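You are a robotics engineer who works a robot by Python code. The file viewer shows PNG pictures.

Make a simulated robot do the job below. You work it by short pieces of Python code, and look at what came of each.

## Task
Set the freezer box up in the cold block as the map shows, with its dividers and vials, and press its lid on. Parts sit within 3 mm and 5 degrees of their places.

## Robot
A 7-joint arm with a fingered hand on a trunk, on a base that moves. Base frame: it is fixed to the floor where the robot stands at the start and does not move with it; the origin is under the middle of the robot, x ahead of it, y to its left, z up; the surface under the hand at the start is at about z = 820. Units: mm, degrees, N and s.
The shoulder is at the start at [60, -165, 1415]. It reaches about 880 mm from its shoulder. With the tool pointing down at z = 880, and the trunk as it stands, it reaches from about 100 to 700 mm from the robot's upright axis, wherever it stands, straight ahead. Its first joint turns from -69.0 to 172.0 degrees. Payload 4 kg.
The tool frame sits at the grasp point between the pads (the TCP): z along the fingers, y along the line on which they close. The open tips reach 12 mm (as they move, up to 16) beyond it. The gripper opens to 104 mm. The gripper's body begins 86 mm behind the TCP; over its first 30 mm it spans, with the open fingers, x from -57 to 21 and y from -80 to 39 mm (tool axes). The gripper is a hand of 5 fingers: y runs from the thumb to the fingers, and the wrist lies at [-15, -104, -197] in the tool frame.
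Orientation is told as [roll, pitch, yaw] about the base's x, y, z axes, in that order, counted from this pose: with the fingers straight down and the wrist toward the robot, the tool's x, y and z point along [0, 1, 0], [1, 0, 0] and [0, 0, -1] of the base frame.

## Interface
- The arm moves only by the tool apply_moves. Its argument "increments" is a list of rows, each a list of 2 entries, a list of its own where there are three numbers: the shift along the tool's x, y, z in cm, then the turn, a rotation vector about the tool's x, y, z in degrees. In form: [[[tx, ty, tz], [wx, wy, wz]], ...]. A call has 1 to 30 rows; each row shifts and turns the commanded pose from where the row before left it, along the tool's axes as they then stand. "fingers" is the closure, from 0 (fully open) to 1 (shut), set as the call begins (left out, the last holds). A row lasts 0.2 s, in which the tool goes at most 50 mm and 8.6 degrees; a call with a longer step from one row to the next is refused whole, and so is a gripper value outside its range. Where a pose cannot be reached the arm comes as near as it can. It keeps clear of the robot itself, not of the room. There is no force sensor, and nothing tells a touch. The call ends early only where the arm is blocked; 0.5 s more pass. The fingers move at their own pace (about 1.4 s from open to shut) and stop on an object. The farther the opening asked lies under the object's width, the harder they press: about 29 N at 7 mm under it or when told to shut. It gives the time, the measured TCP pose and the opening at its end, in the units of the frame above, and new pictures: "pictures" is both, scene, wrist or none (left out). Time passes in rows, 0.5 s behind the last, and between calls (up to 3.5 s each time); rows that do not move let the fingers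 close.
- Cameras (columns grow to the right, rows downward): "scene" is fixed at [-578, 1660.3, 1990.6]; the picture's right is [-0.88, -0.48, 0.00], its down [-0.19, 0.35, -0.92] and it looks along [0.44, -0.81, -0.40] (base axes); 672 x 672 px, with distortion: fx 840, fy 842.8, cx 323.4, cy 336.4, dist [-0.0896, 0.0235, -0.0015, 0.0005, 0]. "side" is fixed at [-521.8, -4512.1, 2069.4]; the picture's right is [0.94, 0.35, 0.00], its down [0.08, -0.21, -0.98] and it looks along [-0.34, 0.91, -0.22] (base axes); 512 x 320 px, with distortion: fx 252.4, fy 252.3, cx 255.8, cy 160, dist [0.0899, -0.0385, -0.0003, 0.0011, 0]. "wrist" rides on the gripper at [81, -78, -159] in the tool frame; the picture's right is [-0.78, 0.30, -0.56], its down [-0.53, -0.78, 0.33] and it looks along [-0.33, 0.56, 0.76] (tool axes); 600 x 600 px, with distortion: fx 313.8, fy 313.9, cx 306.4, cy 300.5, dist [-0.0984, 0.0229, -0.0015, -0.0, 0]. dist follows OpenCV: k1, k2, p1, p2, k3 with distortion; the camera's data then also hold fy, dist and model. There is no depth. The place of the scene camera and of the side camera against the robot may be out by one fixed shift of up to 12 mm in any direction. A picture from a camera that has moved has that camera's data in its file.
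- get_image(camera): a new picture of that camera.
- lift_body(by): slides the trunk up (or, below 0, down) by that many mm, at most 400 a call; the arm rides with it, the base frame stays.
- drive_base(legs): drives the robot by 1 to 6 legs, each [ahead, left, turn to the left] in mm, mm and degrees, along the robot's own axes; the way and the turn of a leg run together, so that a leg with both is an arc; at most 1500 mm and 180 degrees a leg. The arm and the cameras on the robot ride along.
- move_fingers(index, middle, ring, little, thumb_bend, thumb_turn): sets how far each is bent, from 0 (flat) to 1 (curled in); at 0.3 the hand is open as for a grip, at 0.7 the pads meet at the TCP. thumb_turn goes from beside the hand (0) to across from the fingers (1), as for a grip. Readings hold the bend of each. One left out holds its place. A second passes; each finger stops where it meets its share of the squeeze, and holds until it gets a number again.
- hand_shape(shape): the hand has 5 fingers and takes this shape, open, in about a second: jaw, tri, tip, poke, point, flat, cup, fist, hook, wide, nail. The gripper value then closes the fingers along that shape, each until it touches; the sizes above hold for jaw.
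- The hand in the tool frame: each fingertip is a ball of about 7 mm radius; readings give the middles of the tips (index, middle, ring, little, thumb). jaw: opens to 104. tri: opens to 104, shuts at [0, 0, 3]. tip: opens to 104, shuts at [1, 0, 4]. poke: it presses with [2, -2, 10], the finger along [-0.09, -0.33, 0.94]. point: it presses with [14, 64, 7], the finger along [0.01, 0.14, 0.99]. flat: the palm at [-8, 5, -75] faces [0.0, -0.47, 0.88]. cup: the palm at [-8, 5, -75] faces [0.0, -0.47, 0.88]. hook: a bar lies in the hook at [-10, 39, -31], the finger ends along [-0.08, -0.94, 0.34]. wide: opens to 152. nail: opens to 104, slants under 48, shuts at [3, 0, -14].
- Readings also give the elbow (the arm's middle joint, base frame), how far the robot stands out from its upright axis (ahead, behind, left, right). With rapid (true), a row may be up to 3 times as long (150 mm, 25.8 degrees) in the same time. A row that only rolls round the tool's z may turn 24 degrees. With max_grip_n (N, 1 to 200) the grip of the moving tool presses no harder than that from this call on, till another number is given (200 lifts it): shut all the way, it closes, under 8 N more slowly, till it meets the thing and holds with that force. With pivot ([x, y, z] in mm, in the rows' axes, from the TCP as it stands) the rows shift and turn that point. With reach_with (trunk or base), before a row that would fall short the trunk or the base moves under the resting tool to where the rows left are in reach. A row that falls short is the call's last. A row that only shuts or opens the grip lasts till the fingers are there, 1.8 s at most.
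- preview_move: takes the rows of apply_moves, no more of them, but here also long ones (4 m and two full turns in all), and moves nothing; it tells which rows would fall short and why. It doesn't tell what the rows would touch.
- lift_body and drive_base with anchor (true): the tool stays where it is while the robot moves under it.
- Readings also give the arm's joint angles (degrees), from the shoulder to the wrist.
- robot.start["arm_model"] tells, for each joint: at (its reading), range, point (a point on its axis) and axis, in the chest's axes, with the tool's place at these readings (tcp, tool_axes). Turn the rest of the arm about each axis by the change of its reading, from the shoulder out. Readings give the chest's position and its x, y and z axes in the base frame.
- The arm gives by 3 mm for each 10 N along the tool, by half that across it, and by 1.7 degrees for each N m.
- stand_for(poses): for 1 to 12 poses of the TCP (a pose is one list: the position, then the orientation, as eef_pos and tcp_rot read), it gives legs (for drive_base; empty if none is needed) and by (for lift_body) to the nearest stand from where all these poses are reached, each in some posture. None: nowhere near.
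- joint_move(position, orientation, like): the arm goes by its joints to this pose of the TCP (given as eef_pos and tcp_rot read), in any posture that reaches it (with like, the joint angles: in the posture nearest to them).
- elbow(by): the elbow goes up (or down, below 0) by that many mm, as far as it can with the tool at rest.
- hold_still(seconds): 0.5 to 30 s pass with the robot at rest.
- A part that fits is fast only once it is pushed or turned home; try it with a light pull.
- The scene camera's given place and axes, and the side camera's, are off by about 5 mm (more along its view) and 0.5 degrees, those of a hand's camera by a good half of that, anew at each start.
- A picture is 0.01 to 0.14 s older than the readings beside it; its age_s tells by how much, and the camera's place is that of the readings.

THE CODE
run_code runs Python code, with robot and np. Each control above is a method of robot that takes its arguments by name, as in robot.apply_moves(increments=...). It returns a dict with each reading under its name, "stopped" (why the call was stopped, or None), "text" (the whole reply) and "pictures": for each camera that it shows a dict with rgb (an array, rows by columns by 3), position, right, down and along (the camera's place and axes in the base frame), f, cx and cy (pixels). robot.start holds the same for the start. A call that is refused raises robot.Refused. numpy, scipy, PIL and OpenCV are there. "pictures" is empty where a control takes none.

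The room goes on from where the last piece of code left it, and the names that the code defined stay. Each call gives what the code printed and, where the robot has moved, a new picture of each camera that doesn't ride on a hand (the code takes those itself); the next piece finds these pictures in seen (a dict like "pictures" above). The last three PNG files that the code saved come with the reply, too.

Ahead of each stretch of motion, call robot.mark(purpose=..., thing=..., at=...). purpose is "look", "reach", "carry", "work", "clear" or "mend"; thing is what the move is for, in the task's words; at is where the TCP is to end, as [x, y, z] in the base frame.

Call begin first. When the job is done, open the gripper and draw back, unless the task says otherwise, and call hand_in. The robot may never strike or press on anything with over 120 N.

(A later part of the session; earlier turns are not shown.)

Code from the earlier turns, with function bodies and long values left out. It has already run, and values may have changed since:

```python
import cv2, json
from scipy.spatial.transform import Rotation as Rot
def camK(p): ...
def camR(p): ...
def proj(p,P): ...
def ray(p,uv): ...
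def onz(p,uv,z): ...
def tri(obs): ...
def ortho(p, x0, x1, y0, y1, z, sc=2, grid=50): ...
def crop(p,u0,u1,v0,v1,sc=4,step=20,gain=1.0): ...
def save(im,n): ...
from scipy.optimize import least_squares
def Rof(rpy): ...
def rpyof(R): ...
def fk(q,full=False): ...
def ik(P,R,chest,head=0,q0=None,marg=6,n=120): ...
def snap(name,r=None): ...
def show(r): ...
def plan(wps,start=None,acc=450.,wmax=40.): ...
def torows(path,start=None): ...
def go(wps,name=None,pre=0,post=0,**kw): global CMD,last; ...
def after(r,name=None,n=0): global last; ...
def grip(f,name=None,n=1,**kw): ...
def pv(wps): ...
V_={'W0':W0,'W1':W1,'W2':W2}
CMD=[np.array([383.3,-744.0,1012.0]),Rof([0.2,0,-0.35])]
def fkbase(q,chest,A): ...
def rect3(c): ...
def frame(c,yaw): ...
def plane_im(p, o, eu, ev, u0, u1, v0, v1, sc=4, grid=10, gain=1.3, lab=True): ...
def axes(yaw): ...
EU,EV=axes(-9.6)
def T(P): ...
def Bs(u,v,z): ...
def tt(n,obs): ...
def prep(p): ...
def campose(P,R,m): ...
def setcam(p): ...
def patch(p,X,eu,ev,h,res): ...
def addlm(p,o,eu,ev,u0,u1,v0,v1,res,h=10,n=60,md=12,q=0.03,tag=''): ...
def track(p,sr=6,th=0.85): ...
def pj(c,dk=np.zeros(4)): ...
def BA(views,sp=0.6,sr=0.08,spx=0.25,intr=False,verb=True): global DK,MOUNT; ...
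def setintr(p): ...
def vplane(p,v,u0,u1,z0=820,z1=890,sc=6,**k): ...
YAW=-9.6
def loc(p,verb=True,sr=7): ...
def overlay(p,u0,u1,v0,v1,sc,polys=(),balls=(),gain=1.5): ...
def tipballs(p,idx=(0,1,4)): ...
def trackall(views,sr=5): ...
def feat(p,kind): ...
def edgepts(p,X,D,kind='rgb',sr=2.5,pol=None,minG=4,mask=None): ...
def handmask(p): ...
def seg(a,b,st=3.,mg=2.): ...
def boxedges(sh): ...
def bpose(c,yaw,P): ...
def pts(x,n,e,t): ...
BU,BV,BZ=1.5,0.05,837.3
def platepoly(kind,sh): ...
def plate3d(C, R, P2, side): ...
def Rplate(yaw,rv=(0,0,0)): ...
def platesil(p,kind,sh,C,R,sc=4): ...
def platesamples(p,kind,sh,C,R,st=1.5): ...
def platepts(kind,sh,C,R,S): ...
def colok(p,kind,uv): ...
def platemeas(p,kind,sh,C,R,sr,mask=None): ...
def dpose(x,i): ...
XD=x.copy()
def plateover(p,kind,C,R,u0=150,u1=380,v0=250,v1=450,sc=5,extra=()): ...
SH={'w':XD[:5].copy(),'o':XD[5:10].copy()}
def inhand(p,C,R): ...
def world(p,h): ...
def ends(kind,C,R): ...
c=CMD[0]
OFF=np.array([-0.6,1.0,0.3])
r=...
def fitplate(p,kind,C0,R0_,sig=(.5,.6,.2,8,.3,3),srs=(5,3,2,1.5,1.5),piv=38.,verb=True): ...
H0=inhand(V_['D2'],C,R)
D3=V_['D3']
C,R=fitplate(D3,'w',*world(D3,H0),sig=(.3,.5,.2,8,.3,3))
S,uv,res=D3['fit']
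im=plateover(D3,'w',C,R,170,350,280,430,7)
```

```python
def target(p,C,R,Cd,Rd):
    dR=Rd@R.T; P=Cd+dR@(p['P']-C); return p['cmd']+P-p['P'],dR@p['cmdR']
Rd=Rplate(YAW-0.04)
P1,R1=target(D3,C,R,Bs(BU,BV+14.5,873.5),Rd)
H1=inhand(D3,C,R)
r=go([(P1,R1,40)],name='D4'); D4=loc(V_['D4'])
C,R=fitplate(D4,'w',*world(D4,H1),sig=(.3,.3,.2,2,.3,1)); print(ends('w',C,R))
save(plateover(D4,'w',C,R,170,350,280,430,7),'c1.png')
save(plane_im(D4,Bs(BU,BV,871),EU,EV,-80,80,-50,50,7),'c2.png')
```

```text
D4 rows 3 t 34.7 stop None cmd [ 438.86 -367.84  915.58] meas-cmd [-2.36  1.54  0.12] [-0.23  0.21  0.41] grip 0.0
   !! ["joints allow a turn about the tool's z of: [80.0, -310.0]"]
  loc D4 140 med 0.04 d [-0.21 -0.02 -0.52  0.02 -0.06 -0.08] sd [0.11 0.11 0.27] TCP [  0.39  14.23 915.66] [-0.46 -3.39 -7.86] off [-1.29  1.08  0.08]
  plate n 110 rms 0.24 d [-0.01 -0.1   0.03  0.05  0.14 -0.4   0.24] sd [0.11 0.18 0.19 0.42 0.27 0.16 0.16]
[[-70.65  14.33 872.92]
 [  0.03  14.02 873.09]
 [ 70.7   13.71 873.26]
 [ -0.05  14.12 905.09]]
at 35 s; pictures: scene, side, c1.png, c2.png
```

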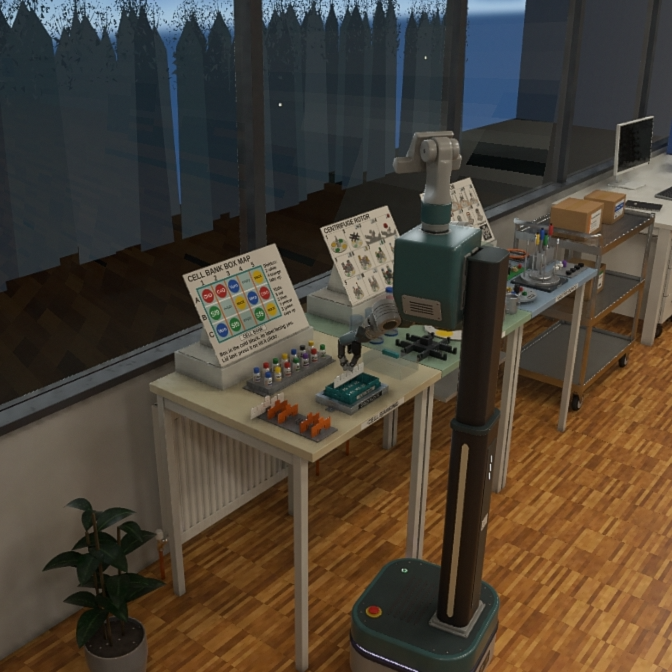

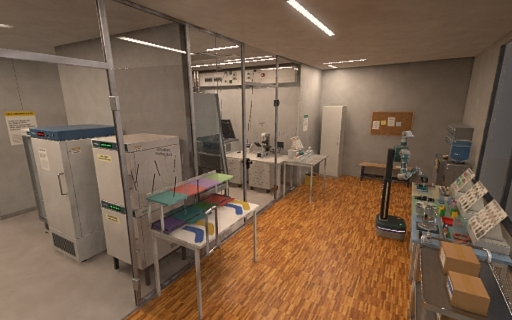

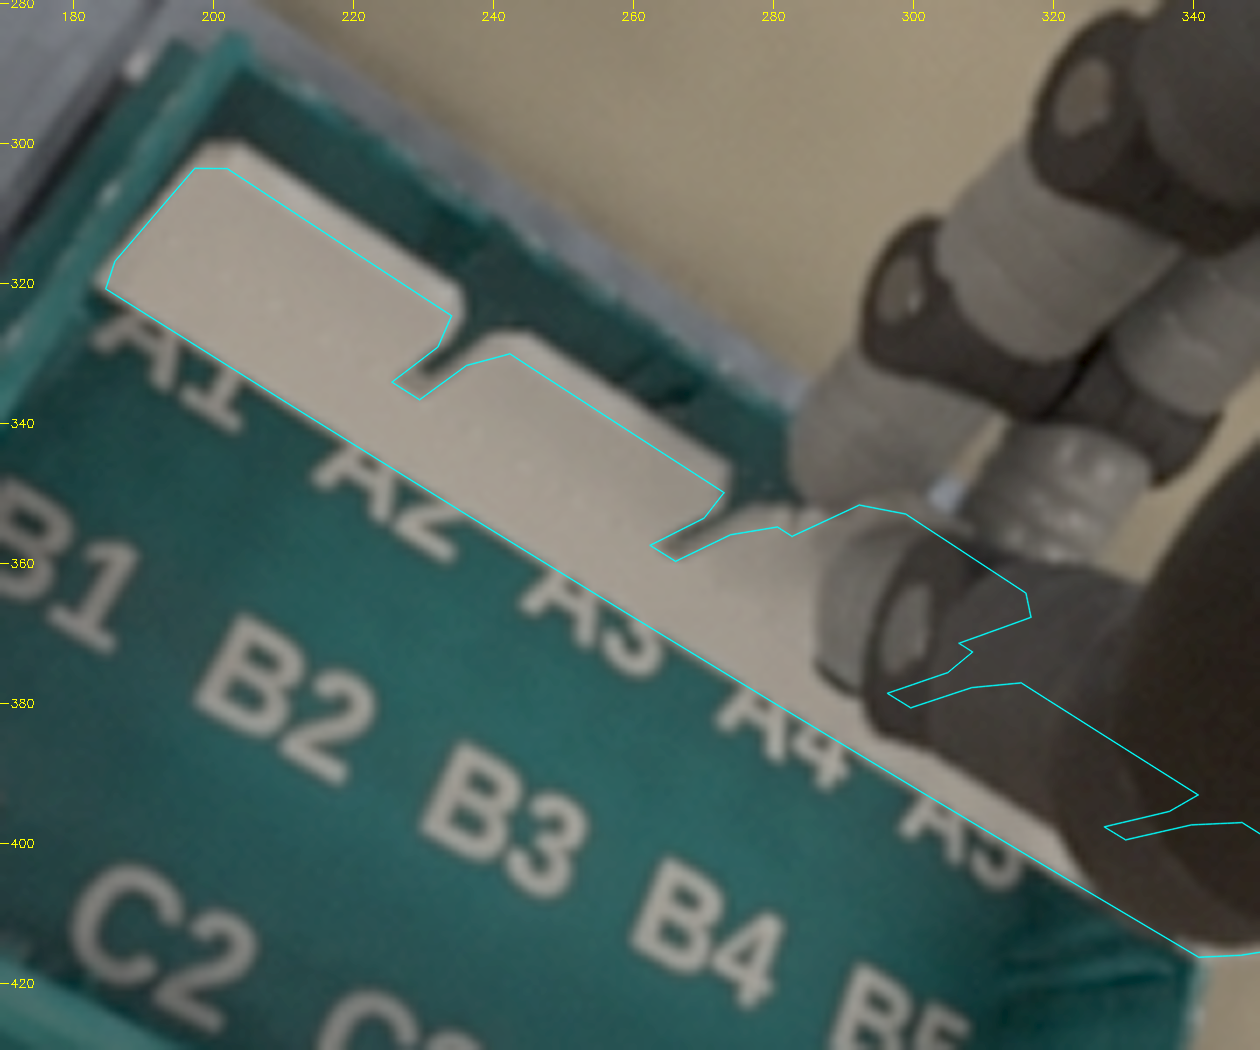

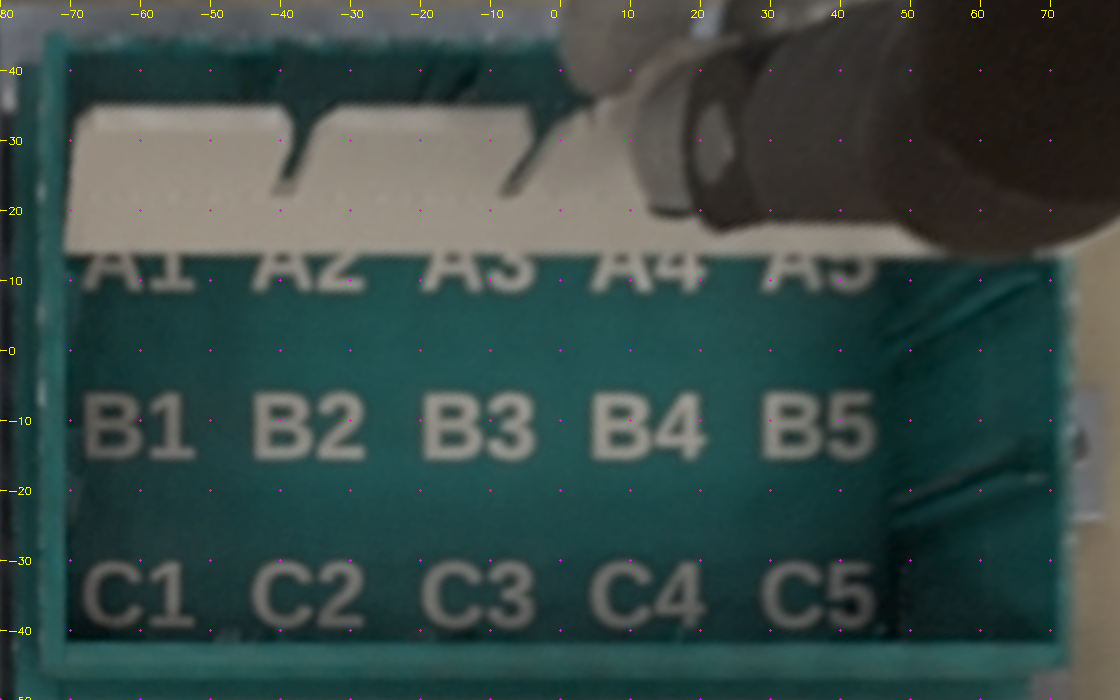

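```python
H1=inhand(D4,C,R)
P1,R1=target(D4,C,R,Bs(BU+.3,BV+14.5,872),Rd)
r=go([(P1,R1,15,1),(P1+[0,0,-9],R1,20)],name='D5'); D5=loc(V_['D5'])
C,R=fitplate(D5,'w',*world(D5,H1),sig=(.3,.3,1,2,1,1)); print(ends('w',C,R))
save(plateover(D5,'w',C,R,170,350,280,430,7),'c1.png')
```

```text
D5 rows 3 t 35.8 stop None cmd [ 439.13 -368.26  905.49] meas-cmd [-1.43  1.16 -0.59] [0.22 0.05 0.04] grip 0.0
   !! ["joints allow a turn about the tool's z of: [80.0, -310.0]"]
  loc D5 134 med 0.04 d [ 0.21  0.03 -0.12 -0.01 -0.    0.02] sd [0.13 0.15 0.25] TCP [  0.52  15.49 905.26] [-0.09 -3.64 -7.88] off [-0.34  1.17 -0.23]
  plate n 122 rms 0.2 d [-0.01 -0.1   0.37 -0.57 -0.01  0.3   0.08] sd [0.16 0.23 0.47 0.45 0.45 0.23 0.18]
[[-70.8   14.92 863.36]
 [ -0.13  14.98 863.06]
 [ 70.55  15.03 862.76]
 [  0.01  15.27 895.06]]
at 36 s; pictures: scene, side, c1.png
```

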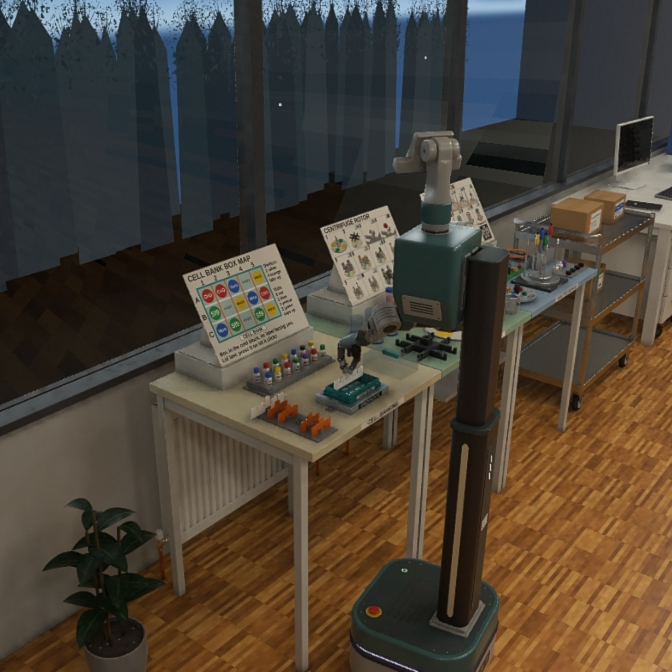

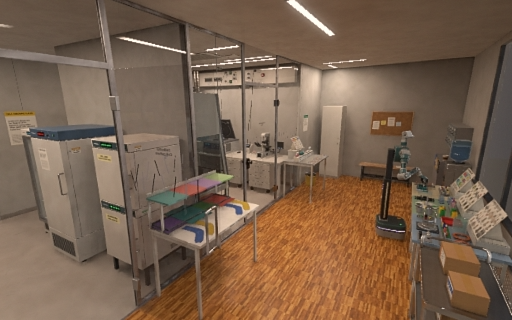

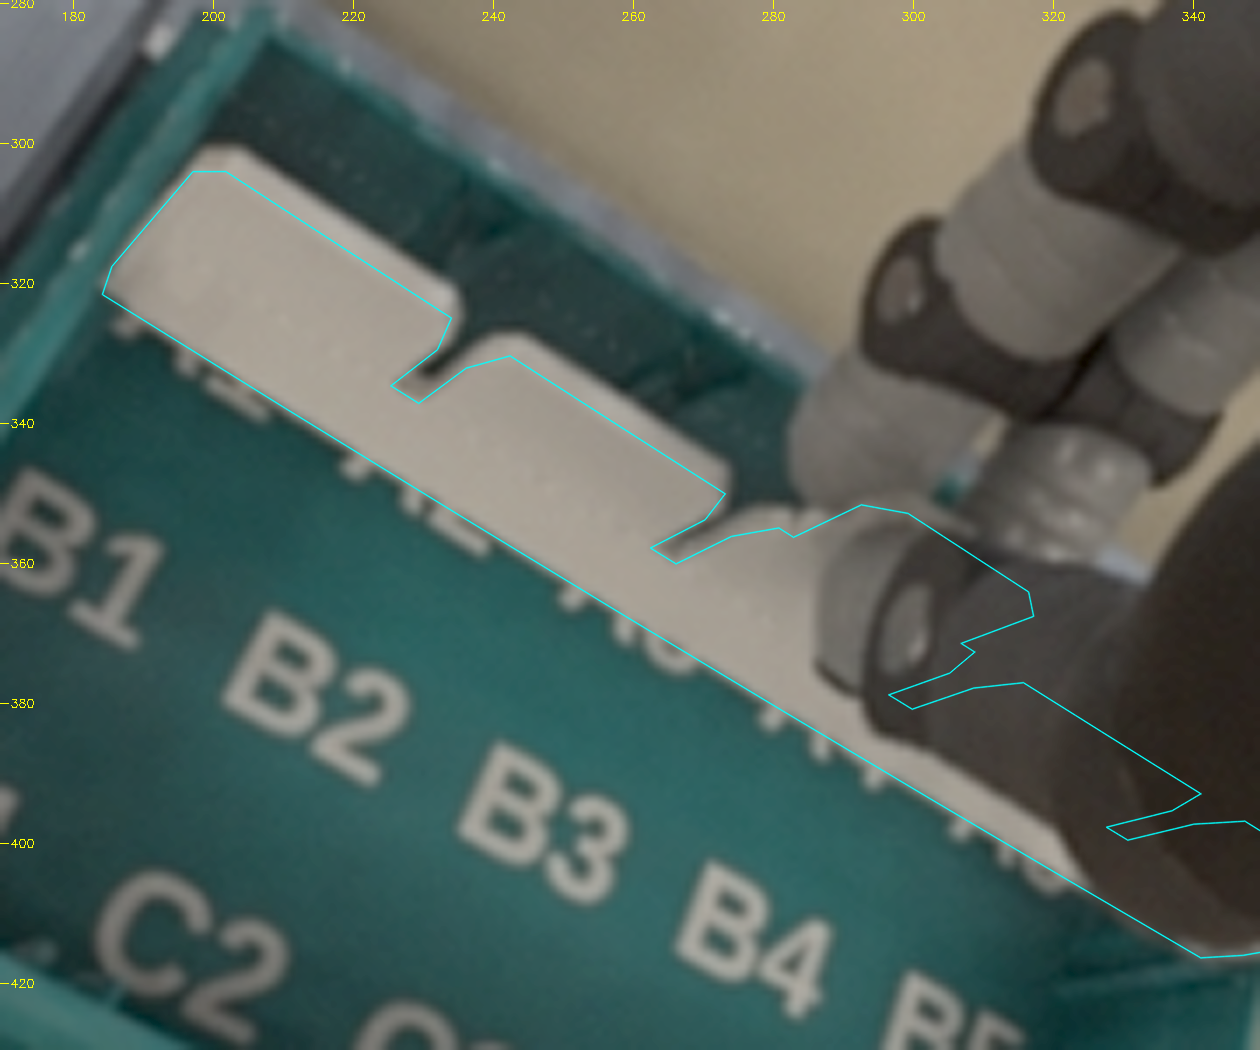

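```python
H1=inhand(D5,C,R)
r=go([(CMD[0]-0.3*EV+[0,0,-26.8],None,35)],name='D6'); D6=loc(V_['D6'])
C,R=fitplate(D6,'w',*world(D6,H1),sig=(.3,.3,1,2,1,1)); print(ends('w',C,R))
save(plateover(D6,'w',C,R,170,350,280,430,7),'c1.png')
```

```text
D6 rows 5 t 37.3 stop None cmd [ 438.83 -368.21  878.69] meas-cmd [-2.03  1.41 -0.79] [ 0.1  -0.04  0.13] grip 0.0
   !! ["joints allow a turn about the tool's z of: [90.0, -310.0]"]
  loc D6 124 med 0.04 d [0.69 0.39 0.46 0.01 0.02 0.04] sd [0.12 0.12 0.2 ] TCP [  0.77  14.93 879.21] [-0.03 -3.81 -7.89] off [-0.63  0.97  0.52]
  plate n 119 rms 0.14 d [ 0.   -0.    0.28  0.62  0.27 -0.08  0.24] sd [0.17 0.25 0.47 0.43 0.78 0.38 0.17]
[[-70.76  15.   837.98]
 [ -0.09  14.95 837.28]
 [ 70.58  14.91 836.59]
 [  0.22  14.81 869.28]]
at 37 s; pictures: scene, side, c1.png
```

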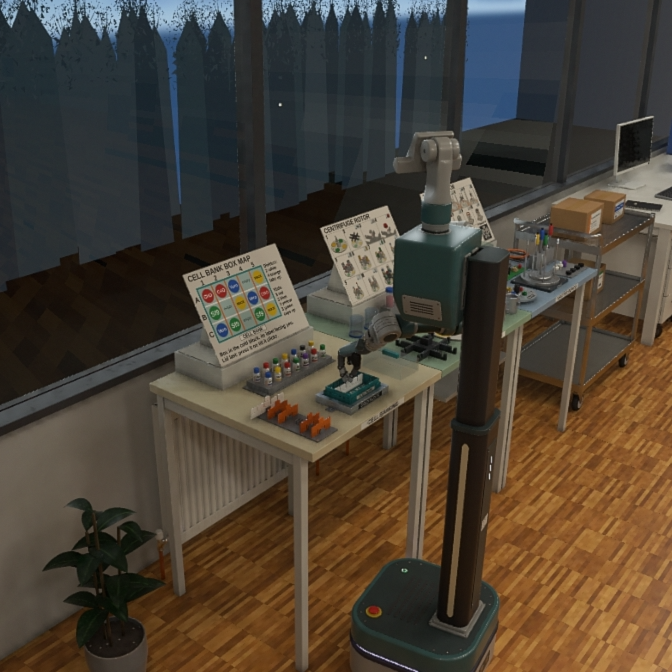

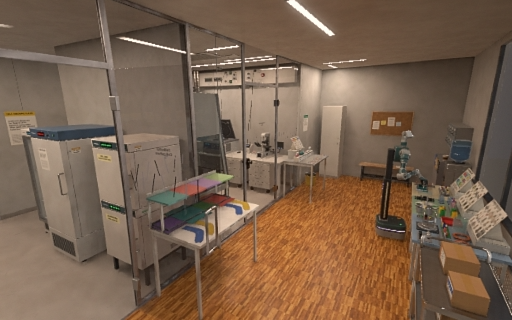

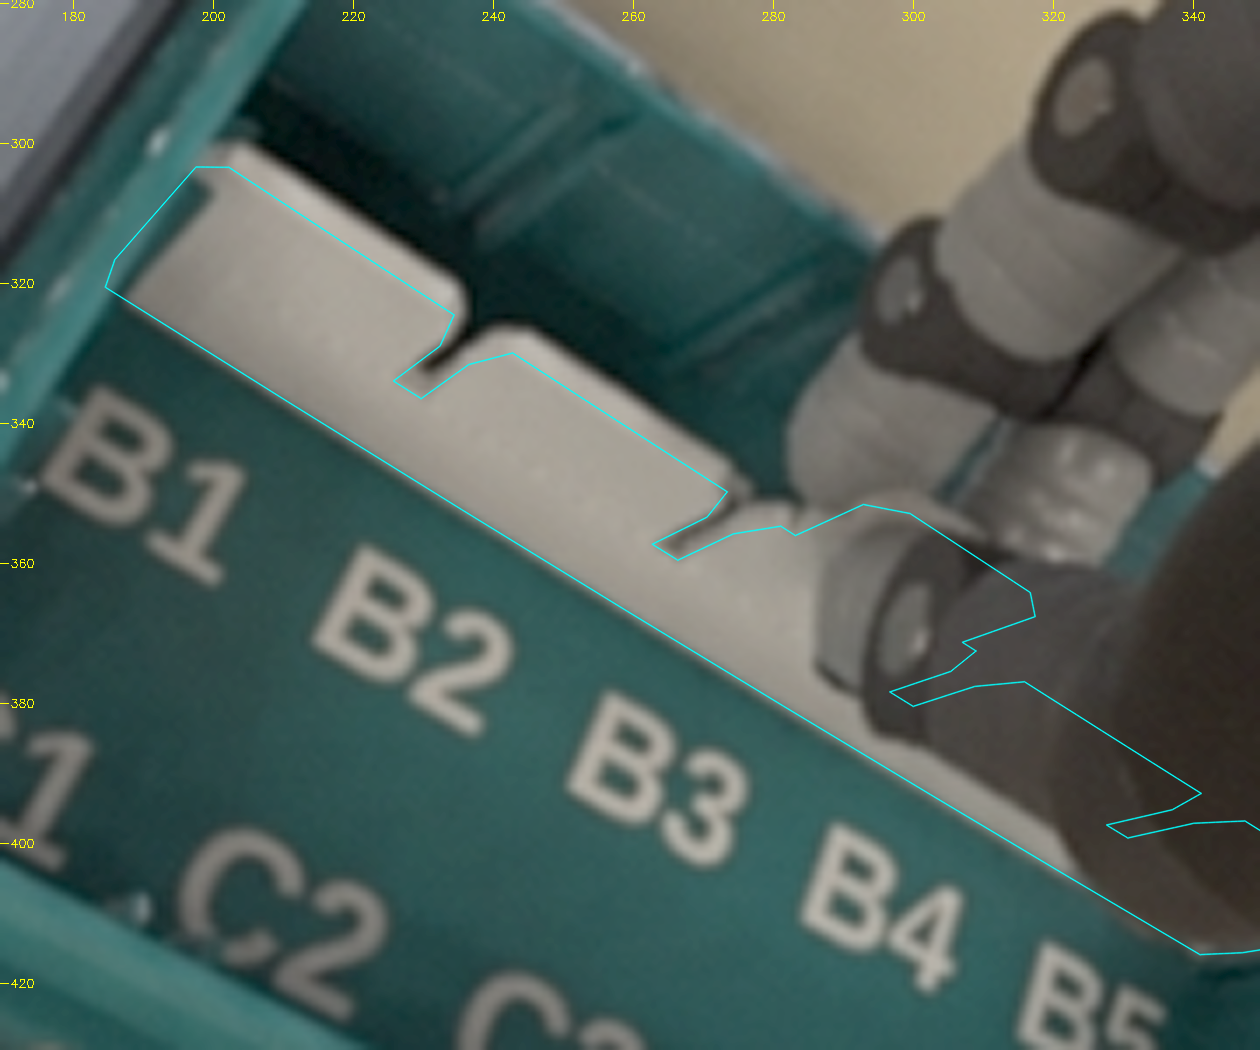

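```python
H1=inhand(D6,C,R); print(H1[0])
RW=D6['cmdR'].copy()
def offs(P,yaw=None):
    # local estimate of (true - commanded) from the views so far
    ps=[p for p in V_.values() if 'cmd' in p and 'P' in p and not p.get('contact')]
    w=np.array([np.exp(-np.sum((p['cmd']-P)**2)/2/70**2-(0 if yaw is None else (rpyof(p['cmdR'])[2]-yaw)**2/2/25**2))+1e-4 for p in ps])
    return (w[:,None]*np.array([p['P']-p['cmd'] for p in ps])).sum(0)/w.sum()
for n in ('B4','D2','D6'): V_[n]['contact']=True
hp=H1[0].copy(); hp[0]=0.0
G=Bs(-231.2,134.6,827.05)-D6['R']@hp; print(T(G),offs(G,YAW))
robot.mark(purpose='clear',thing='white divider',at=(D6['P']+[0,0,30]).tolist())
r=grip(0.82,n=1); 
robot.mark(purpose='reach',thing='white divider',at=G.tolist())
Gc=G-offs(G,YAW)
r=go([(CMD[0]+[0,0,40],None,120,18),(Gc+[0,0,50],RW,230,22),(Gc+[0,0,12],RW,110,5),(Gc,RW,50)],name='D7'); D7=loc(V_['D7']); print(r['fingertips'],r['elbow'])
save(plateover(D7,'w',*dpose(XD,1),150,400,230,450,5,),'c1.png')
```

```text
[-0.62 -2.74 41.84]
[-231.22  134.55  868.98] [-0.57  1.59 -0.68]
None rows 1 t 39.7 stop None cmd [ 438.83 -368.21  878.69] meas-cmd [-0.53  3.01 -0.59] [0.12 0.06 0.13] grip 18.8
   !! ["joints allow a turn about the tool's z of: [90.0, -310.0]"]
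D7 rows 14 t 42.9 stop None cmd [ 595.39 -160.05  869.66] meas-cmd [-1.79  2.05  0.04] [0.12 0.06 0.03] grip 18.8
   !! ["joints allow a turn about the tool's z of: [20.0, -220.0]"]
  loc D7 92 med 0.03 d [ 0.68 -0.12  0.23  0.04 -0.04  0.03] sd [0.23 0.15 0.24] TCP [-230.87  134.52  870.28] [-0.11 -3.6  -7.81] off [-0.66  1.26  0.62]
[[9.4, 16.1, 3.8], [-9.7, 15.8, 4.8], [-24.8, -7.0, -54.7], [-36.0, -7.6, -62.0], [0.1, -16.9, 2.4]] [277.7, -406.9, 1014.1]
at 43 s; pictures: scene, side, c1.png
```

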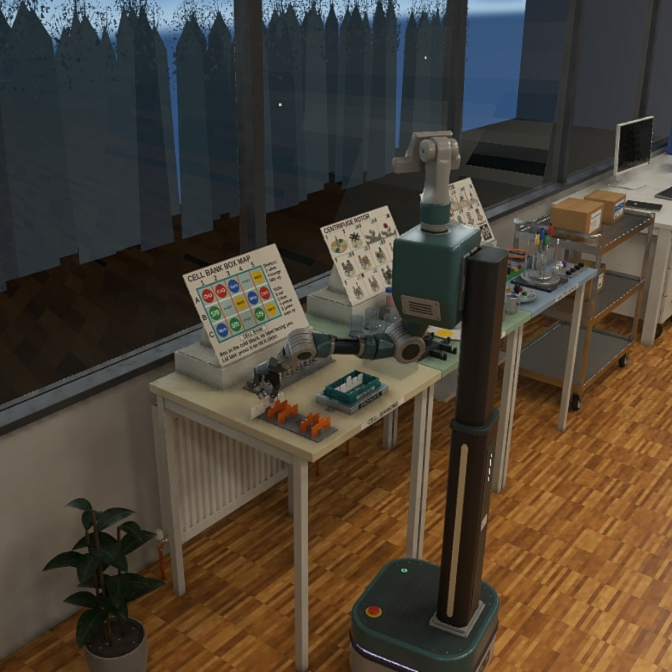

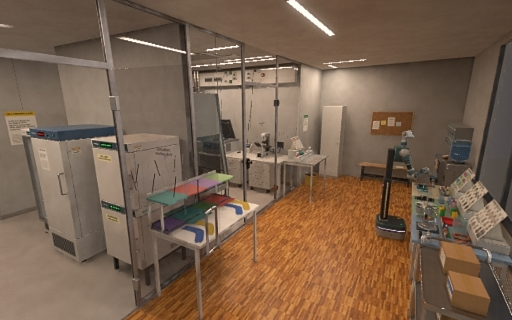

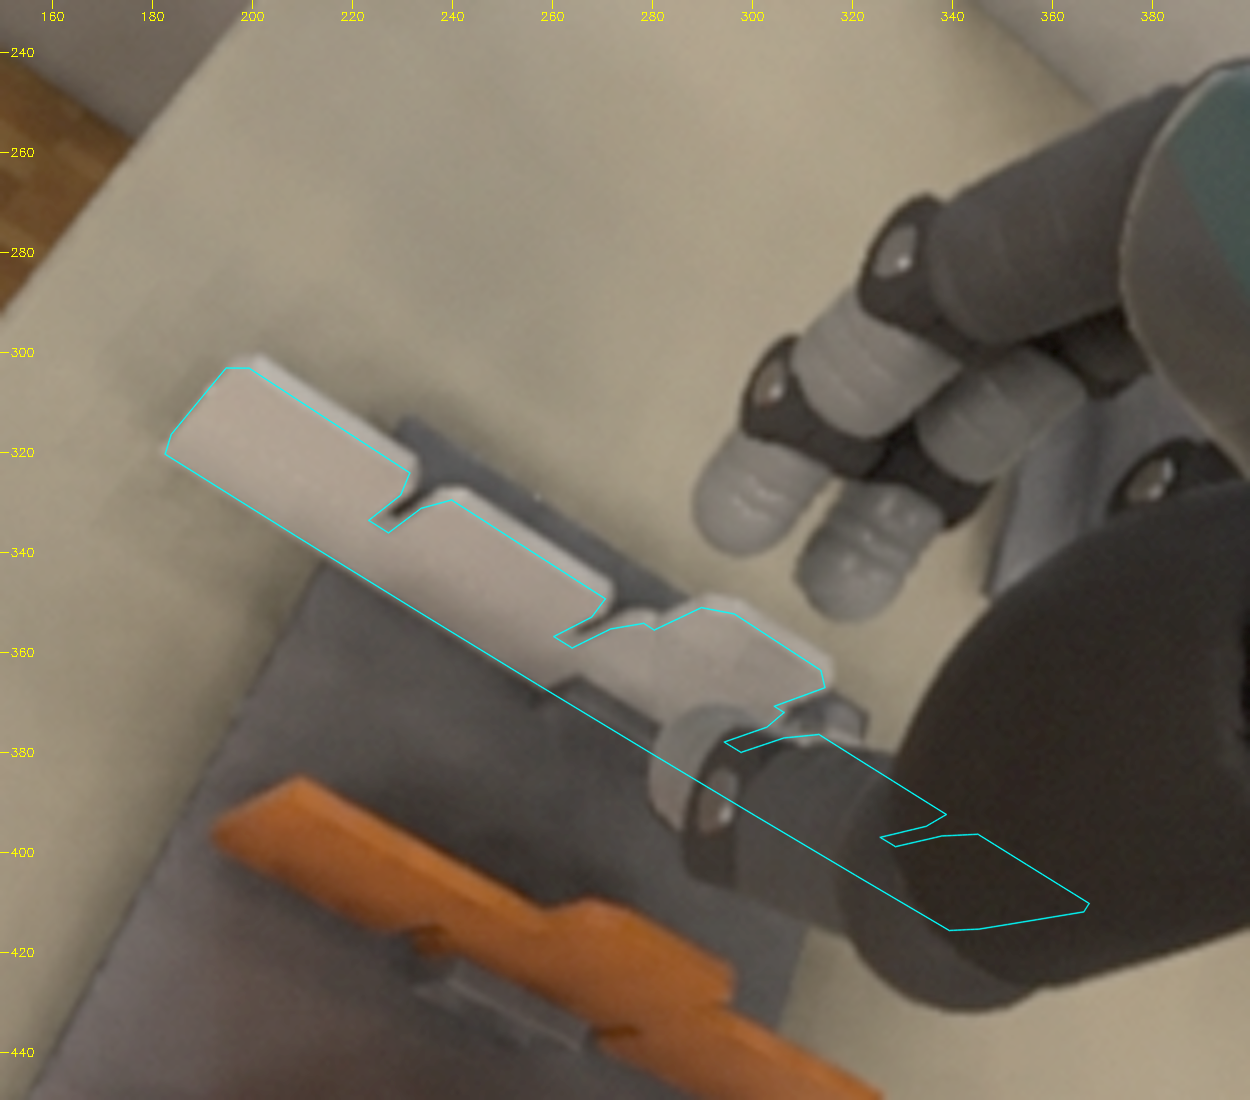

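```python
r=grip(1.0,name='D8',max_grip_n=18); D8=loc(V_['D8']); D8['contact']=True; print(r['fingertips'])
C,R=fitplate(D8,'w',*dpose(XD,1),sig=(.5,1.5,.1,3,.1,1)); print(ends('w',C,R))
H0=inhand(D8,C,R); print(H0[0])
Cd=Bs(BU,BV-14.5,875.5); G=Cd-D8['R']@H0[0]; Gc=G-offs(G,YAW)
robot.mark(purpose='carry',thing='white divider',at=(G+[0,0,-38]).tolist())
c=CMD[0]
r=go([(c+[0,0,20],None,60,5),(c+[0,0,72],None,150,25),(Gc+[0,0,26],None,220,18),(Gc,None,80)],name='D9'); D9=loc(V_['D9']); print(r['fingertips'])
C,R=fitplate(D9,'w',*world(D9,H0),sig=(.3,.5,.2,8,.3,3)); print(ends('w',C,R))
save(plateover(D9,'w',C,R,170,350,280,430,7),'c1.png')
save(plane_im(D9,Bs(BU,BV,871),EU,EV,-80,80,-50,50,7),'c2.png')
```

```text
D8 rows 1 t 44.6 stop None cmd [ 595.39 -160.05  869.66] meas-cmd [-1.29  2.15 -0.06] [0.12 0.06 0.03] grip 0.0
   !! ["joints allow a turn about the tool's z of: [20.0, -220.0]"]
  loc D8 92 med 0.04 d [ 0.65 -0.07  0.32  0.04 -0.05  0.03] sd [0.23 0.15 0.24] TCP [-231.14  134.94  870.22] [-0.1  -3.62 -7.82] off [-0.2   1.45  0.56]
[[7.9, 5.9, 4.5], [-7.2, 5.6, 4.0], [-24.4, -6.7, -60.7], [-35.2, -6.3, -67.0], [0.1, -6.4, 1.7]]
  plate n 103 rms 0.3 d [ 0.25  0.38  0.02 -0.72  0.01  0.27  0.23] sd [0.11 0.21 0.1  0.49 0.1  0.12 0.17]
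[[-303.14  134.15  827.1 ]
 [-232.47  134.33  827.09]
 [-161.79  134.51  827.08]
 [-232.46  134.63  859.09]]
[-0.09 -3.28 43.01]
D9 rows 14 t 48.0 stop None cmd [ 410.56 -364.11  918.48] meas-cmd [-1.56  0.71 -0.48] [ 0.   -0.02  0.02] grip 0.0
   !! ["joints allow a turn about the tool's z of: [80.0, -320.0]"]
  loc D9 138 med 0.04 d [ 0.59  0.41 -0.8   0.06  0.06 -0.03] sd [0.11 0.12 0.31] TCP [  1.58 -13.26 917.02] [-0.12 -3.66 -7.9 ] off [-0.29  0.76 -1.46]
[[9.4, 5.8, 2.8], [-6.9, 5.1, 2.9], [-25.2, -3.7, -65.1], [-37.0, -5.3, -70.1], [1.2, -7.8, 1.9]]
  plate n 101 rms 0.41 d [-0.78 -0.47 -0.02  0.33  0.34 -1.11  0.67] sd [0.17 0.29 0.19 0.74 0.28 0.16 0.28]
[[-71.4  -12.79 874.28]
 [ -0.73 -14.09 873.88]
 [ 69.93 -15.39 873.47]
 [ -0.55 -14.   905.87]]
at 48 s; pictures: scene, side, c1.png, c2.png
```

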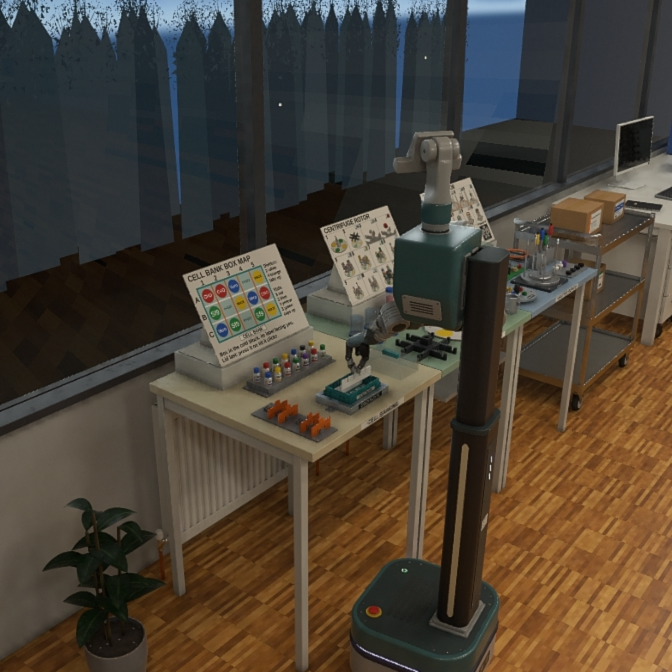

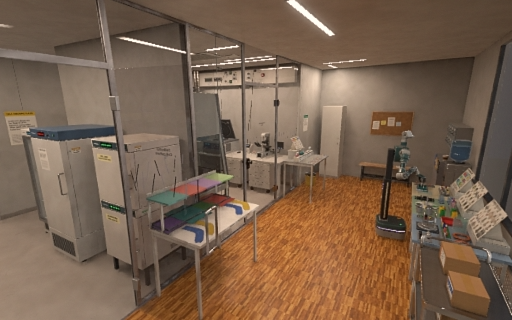

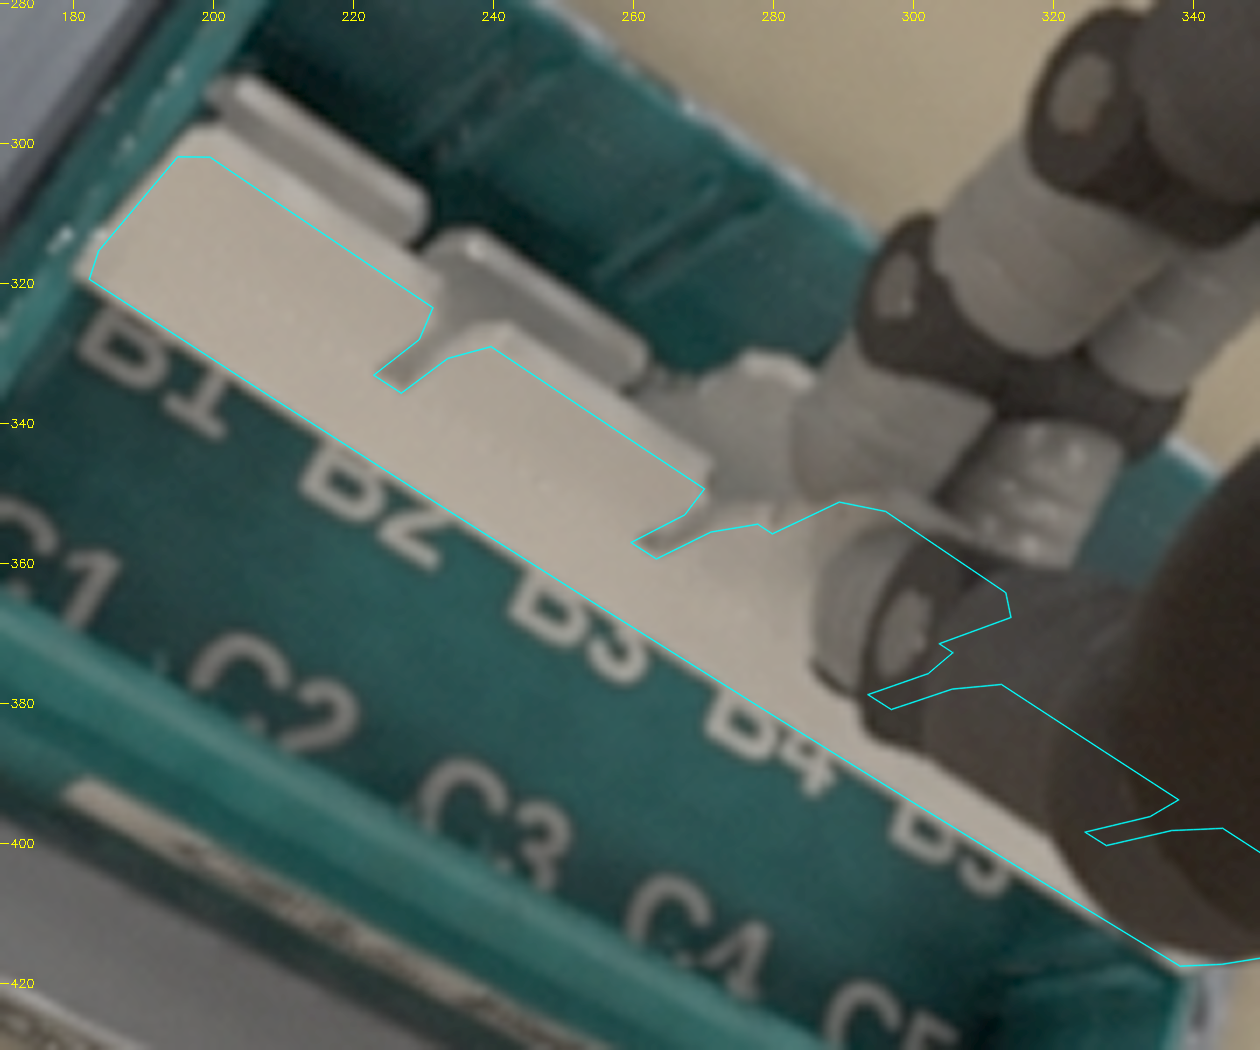

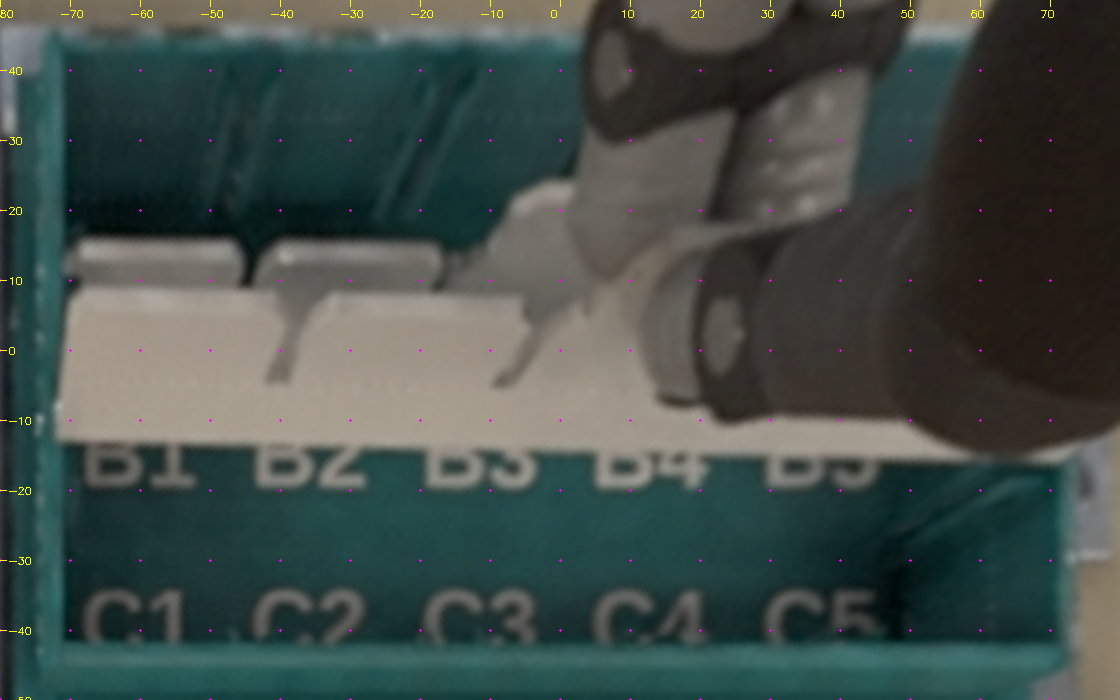

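```python
C=C-0.3*EU
H1=inhand(D9,C,R)
P1,R1=target(D9,C,R,Bs(BU+.15,BV-14.4,872.5),Rd)
r=go([(P1,R1,12,0.5),(P1+[0,0,-9.5],R1,20)],name='D10'); p=loc(V_['D10'])
C,R=fitplate(p,'w',*world(p,H1),sig=(.3,.3,.7,2,.7,1)); print(ends('w',C,R))
save(plateover(p,'w',C,R,170,350,280,430,7),'c1.png')
e=ends('w',C,R)
if abs(e[1,2]-863)<1.3 and abs(e[0,2]-e[2,2])<2.5 and np.abs(e[:,1]+14.5).max()<1.2:
    H1=inhand(p,C,R)
    r=go([(CMD[0]+[0,0,836.2-C[2]],None,35)],name='D11'); p=loc(V_['D11']);p['contact']=True
    C,R=fitplate(p,'w',*world(p,H1),sig=(.3,.3,.7,2,.7,1)); print(ends('w',C,R))
    save(plateover(p,'w',C,R,170,350,280,430,7),'c2.png')
```

```text
D10 rows 5 t 49.5 stop None cmd [ 410.   -364.95  907.61] meas-cmd [-1.4   1.75 -0.51] [ 0.13 -0.09 -0.  ] grip 0.0
   !! ["joints allow a turn about the tool's z of: [80.0, -320.0]"]
  loc D10 137 med 0.04 d [ 0.36  0.09  0.08 -0.01 -0.02 -0.04] sd [0.11 0.11 0.31] TCP [  2.39 -12.98 907.68] [-0.42 -3.93 -6.9 ] off [0.41 0.76 0.07]
  plate n 110 rms 0.36 d [ 0.32 -0.04  0.81 -1.1  -0.02 -0.4   0.15] sd [0.15 0.22 0.45 0.47 0.44 0.22 0.18]
[[-70.34 -13.81 865.37]
 [  0.34 -14.39 865.34]
 [ 71.01 -14.96 865.32]
 [  0.35 -13.84 897.34]]
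at 49 s; pictures: scene, side, c1.png
```

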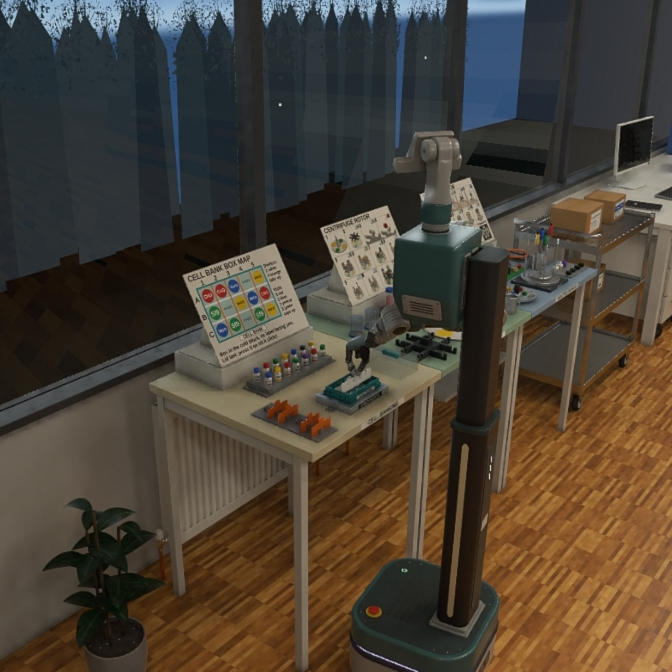

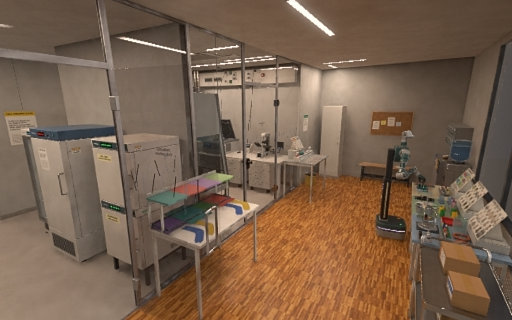

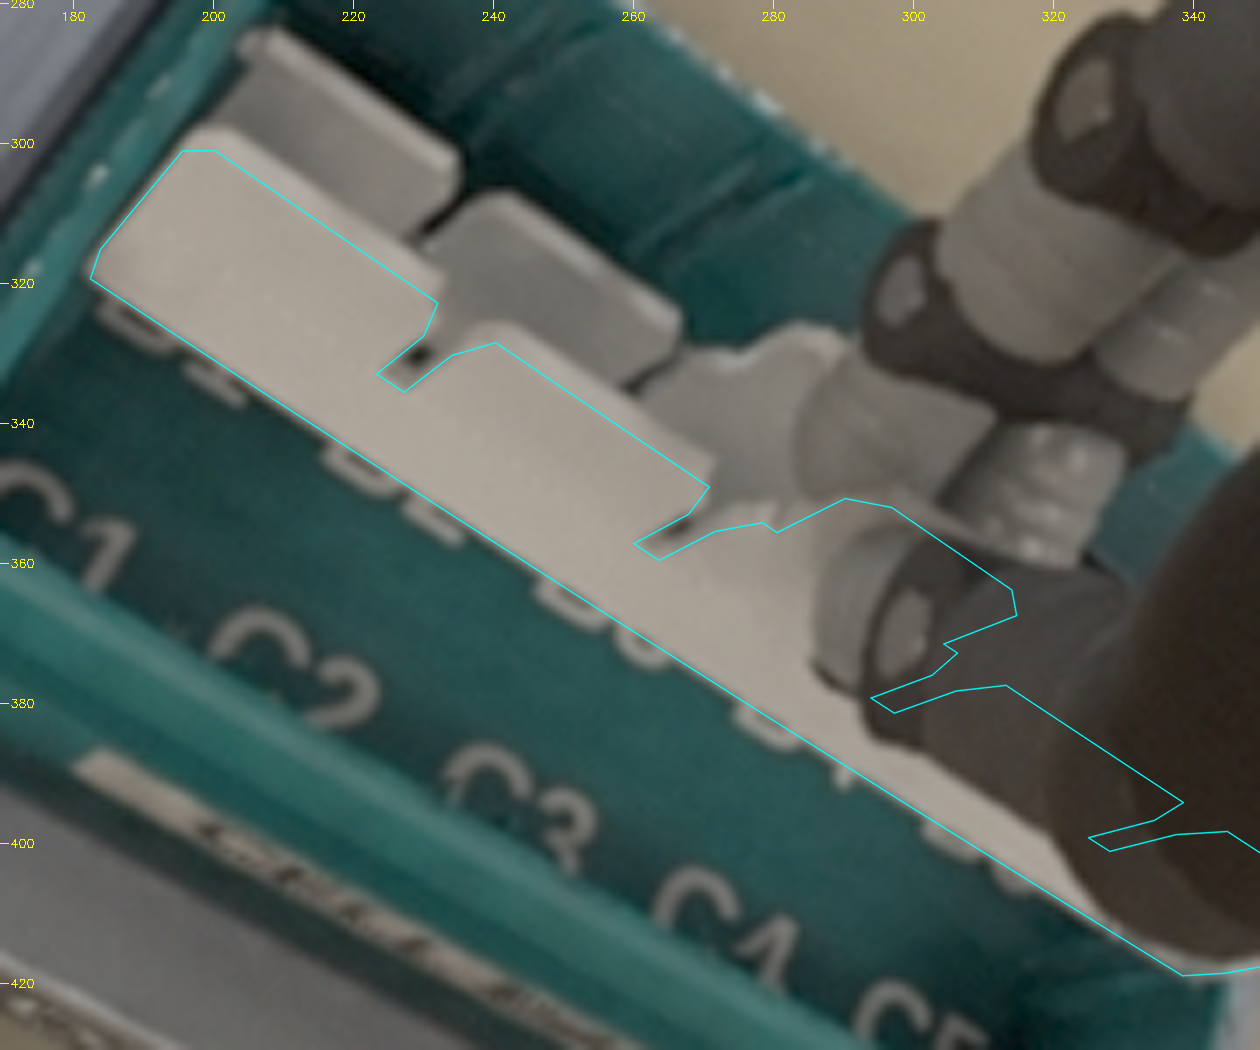

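```python
H1=inhand(p,C,R)
r=go([(CMD[0]+[0,0,-28.7],None,35)],name='D11'); p=loc(V_['D11']);p['contact']=True; print(r['fingertips'])
C,R=fitplate(p,'w',*world(p,H1),sig=(.3,.3,.7,2,.7,1)); print(ends('w',C,R))
save(plateover(p,'w',C,R,170,350,280,430,7),'c2.png')
```

```text
D11 rows 5 t 50.9 stop None cmd [ 410.   -364.95  878.91] meas-cmd [-0.8   1.55  0.19] [ 0.13 -0.09  0.2 ] grip 0.0
   !! ["joints allow a turn about the tool's z of: [90.0, -310.0]"]
  loc D11 125 med 0.03 d [ 0.21 -0.33  0.04  0.04  0.03 -0.07] sd [0.12 0.09 0.29] TCP [  2.14 -13.72 879.33] [-0.39 -3.95 -6.91] off [-0.28  1.12  0.42]
[[10.5, 6.2, 3.6], [-6.0, 3.6, 3.2], [-25.2, -3.7, -65.1], [-37.0, -5.3, -70.1], [2.3, -6.8, 2.1]]
  plate n 82 rms 0.31 d [-0.41  0.04 -0.16  0.88  0.45  0.34  0.31] sd [0.15 0.24 0.44 0.49 0.6  0.35 0.17]
[[-71.31 -14.31 837.46]
 [ -0.64 -14.49 836.83]
 [ 70.03 -14.66 836.2 ]
 [ -0.35 -14.45 868.83]]
at 51 s; pictures: scene, side, c2.png
```

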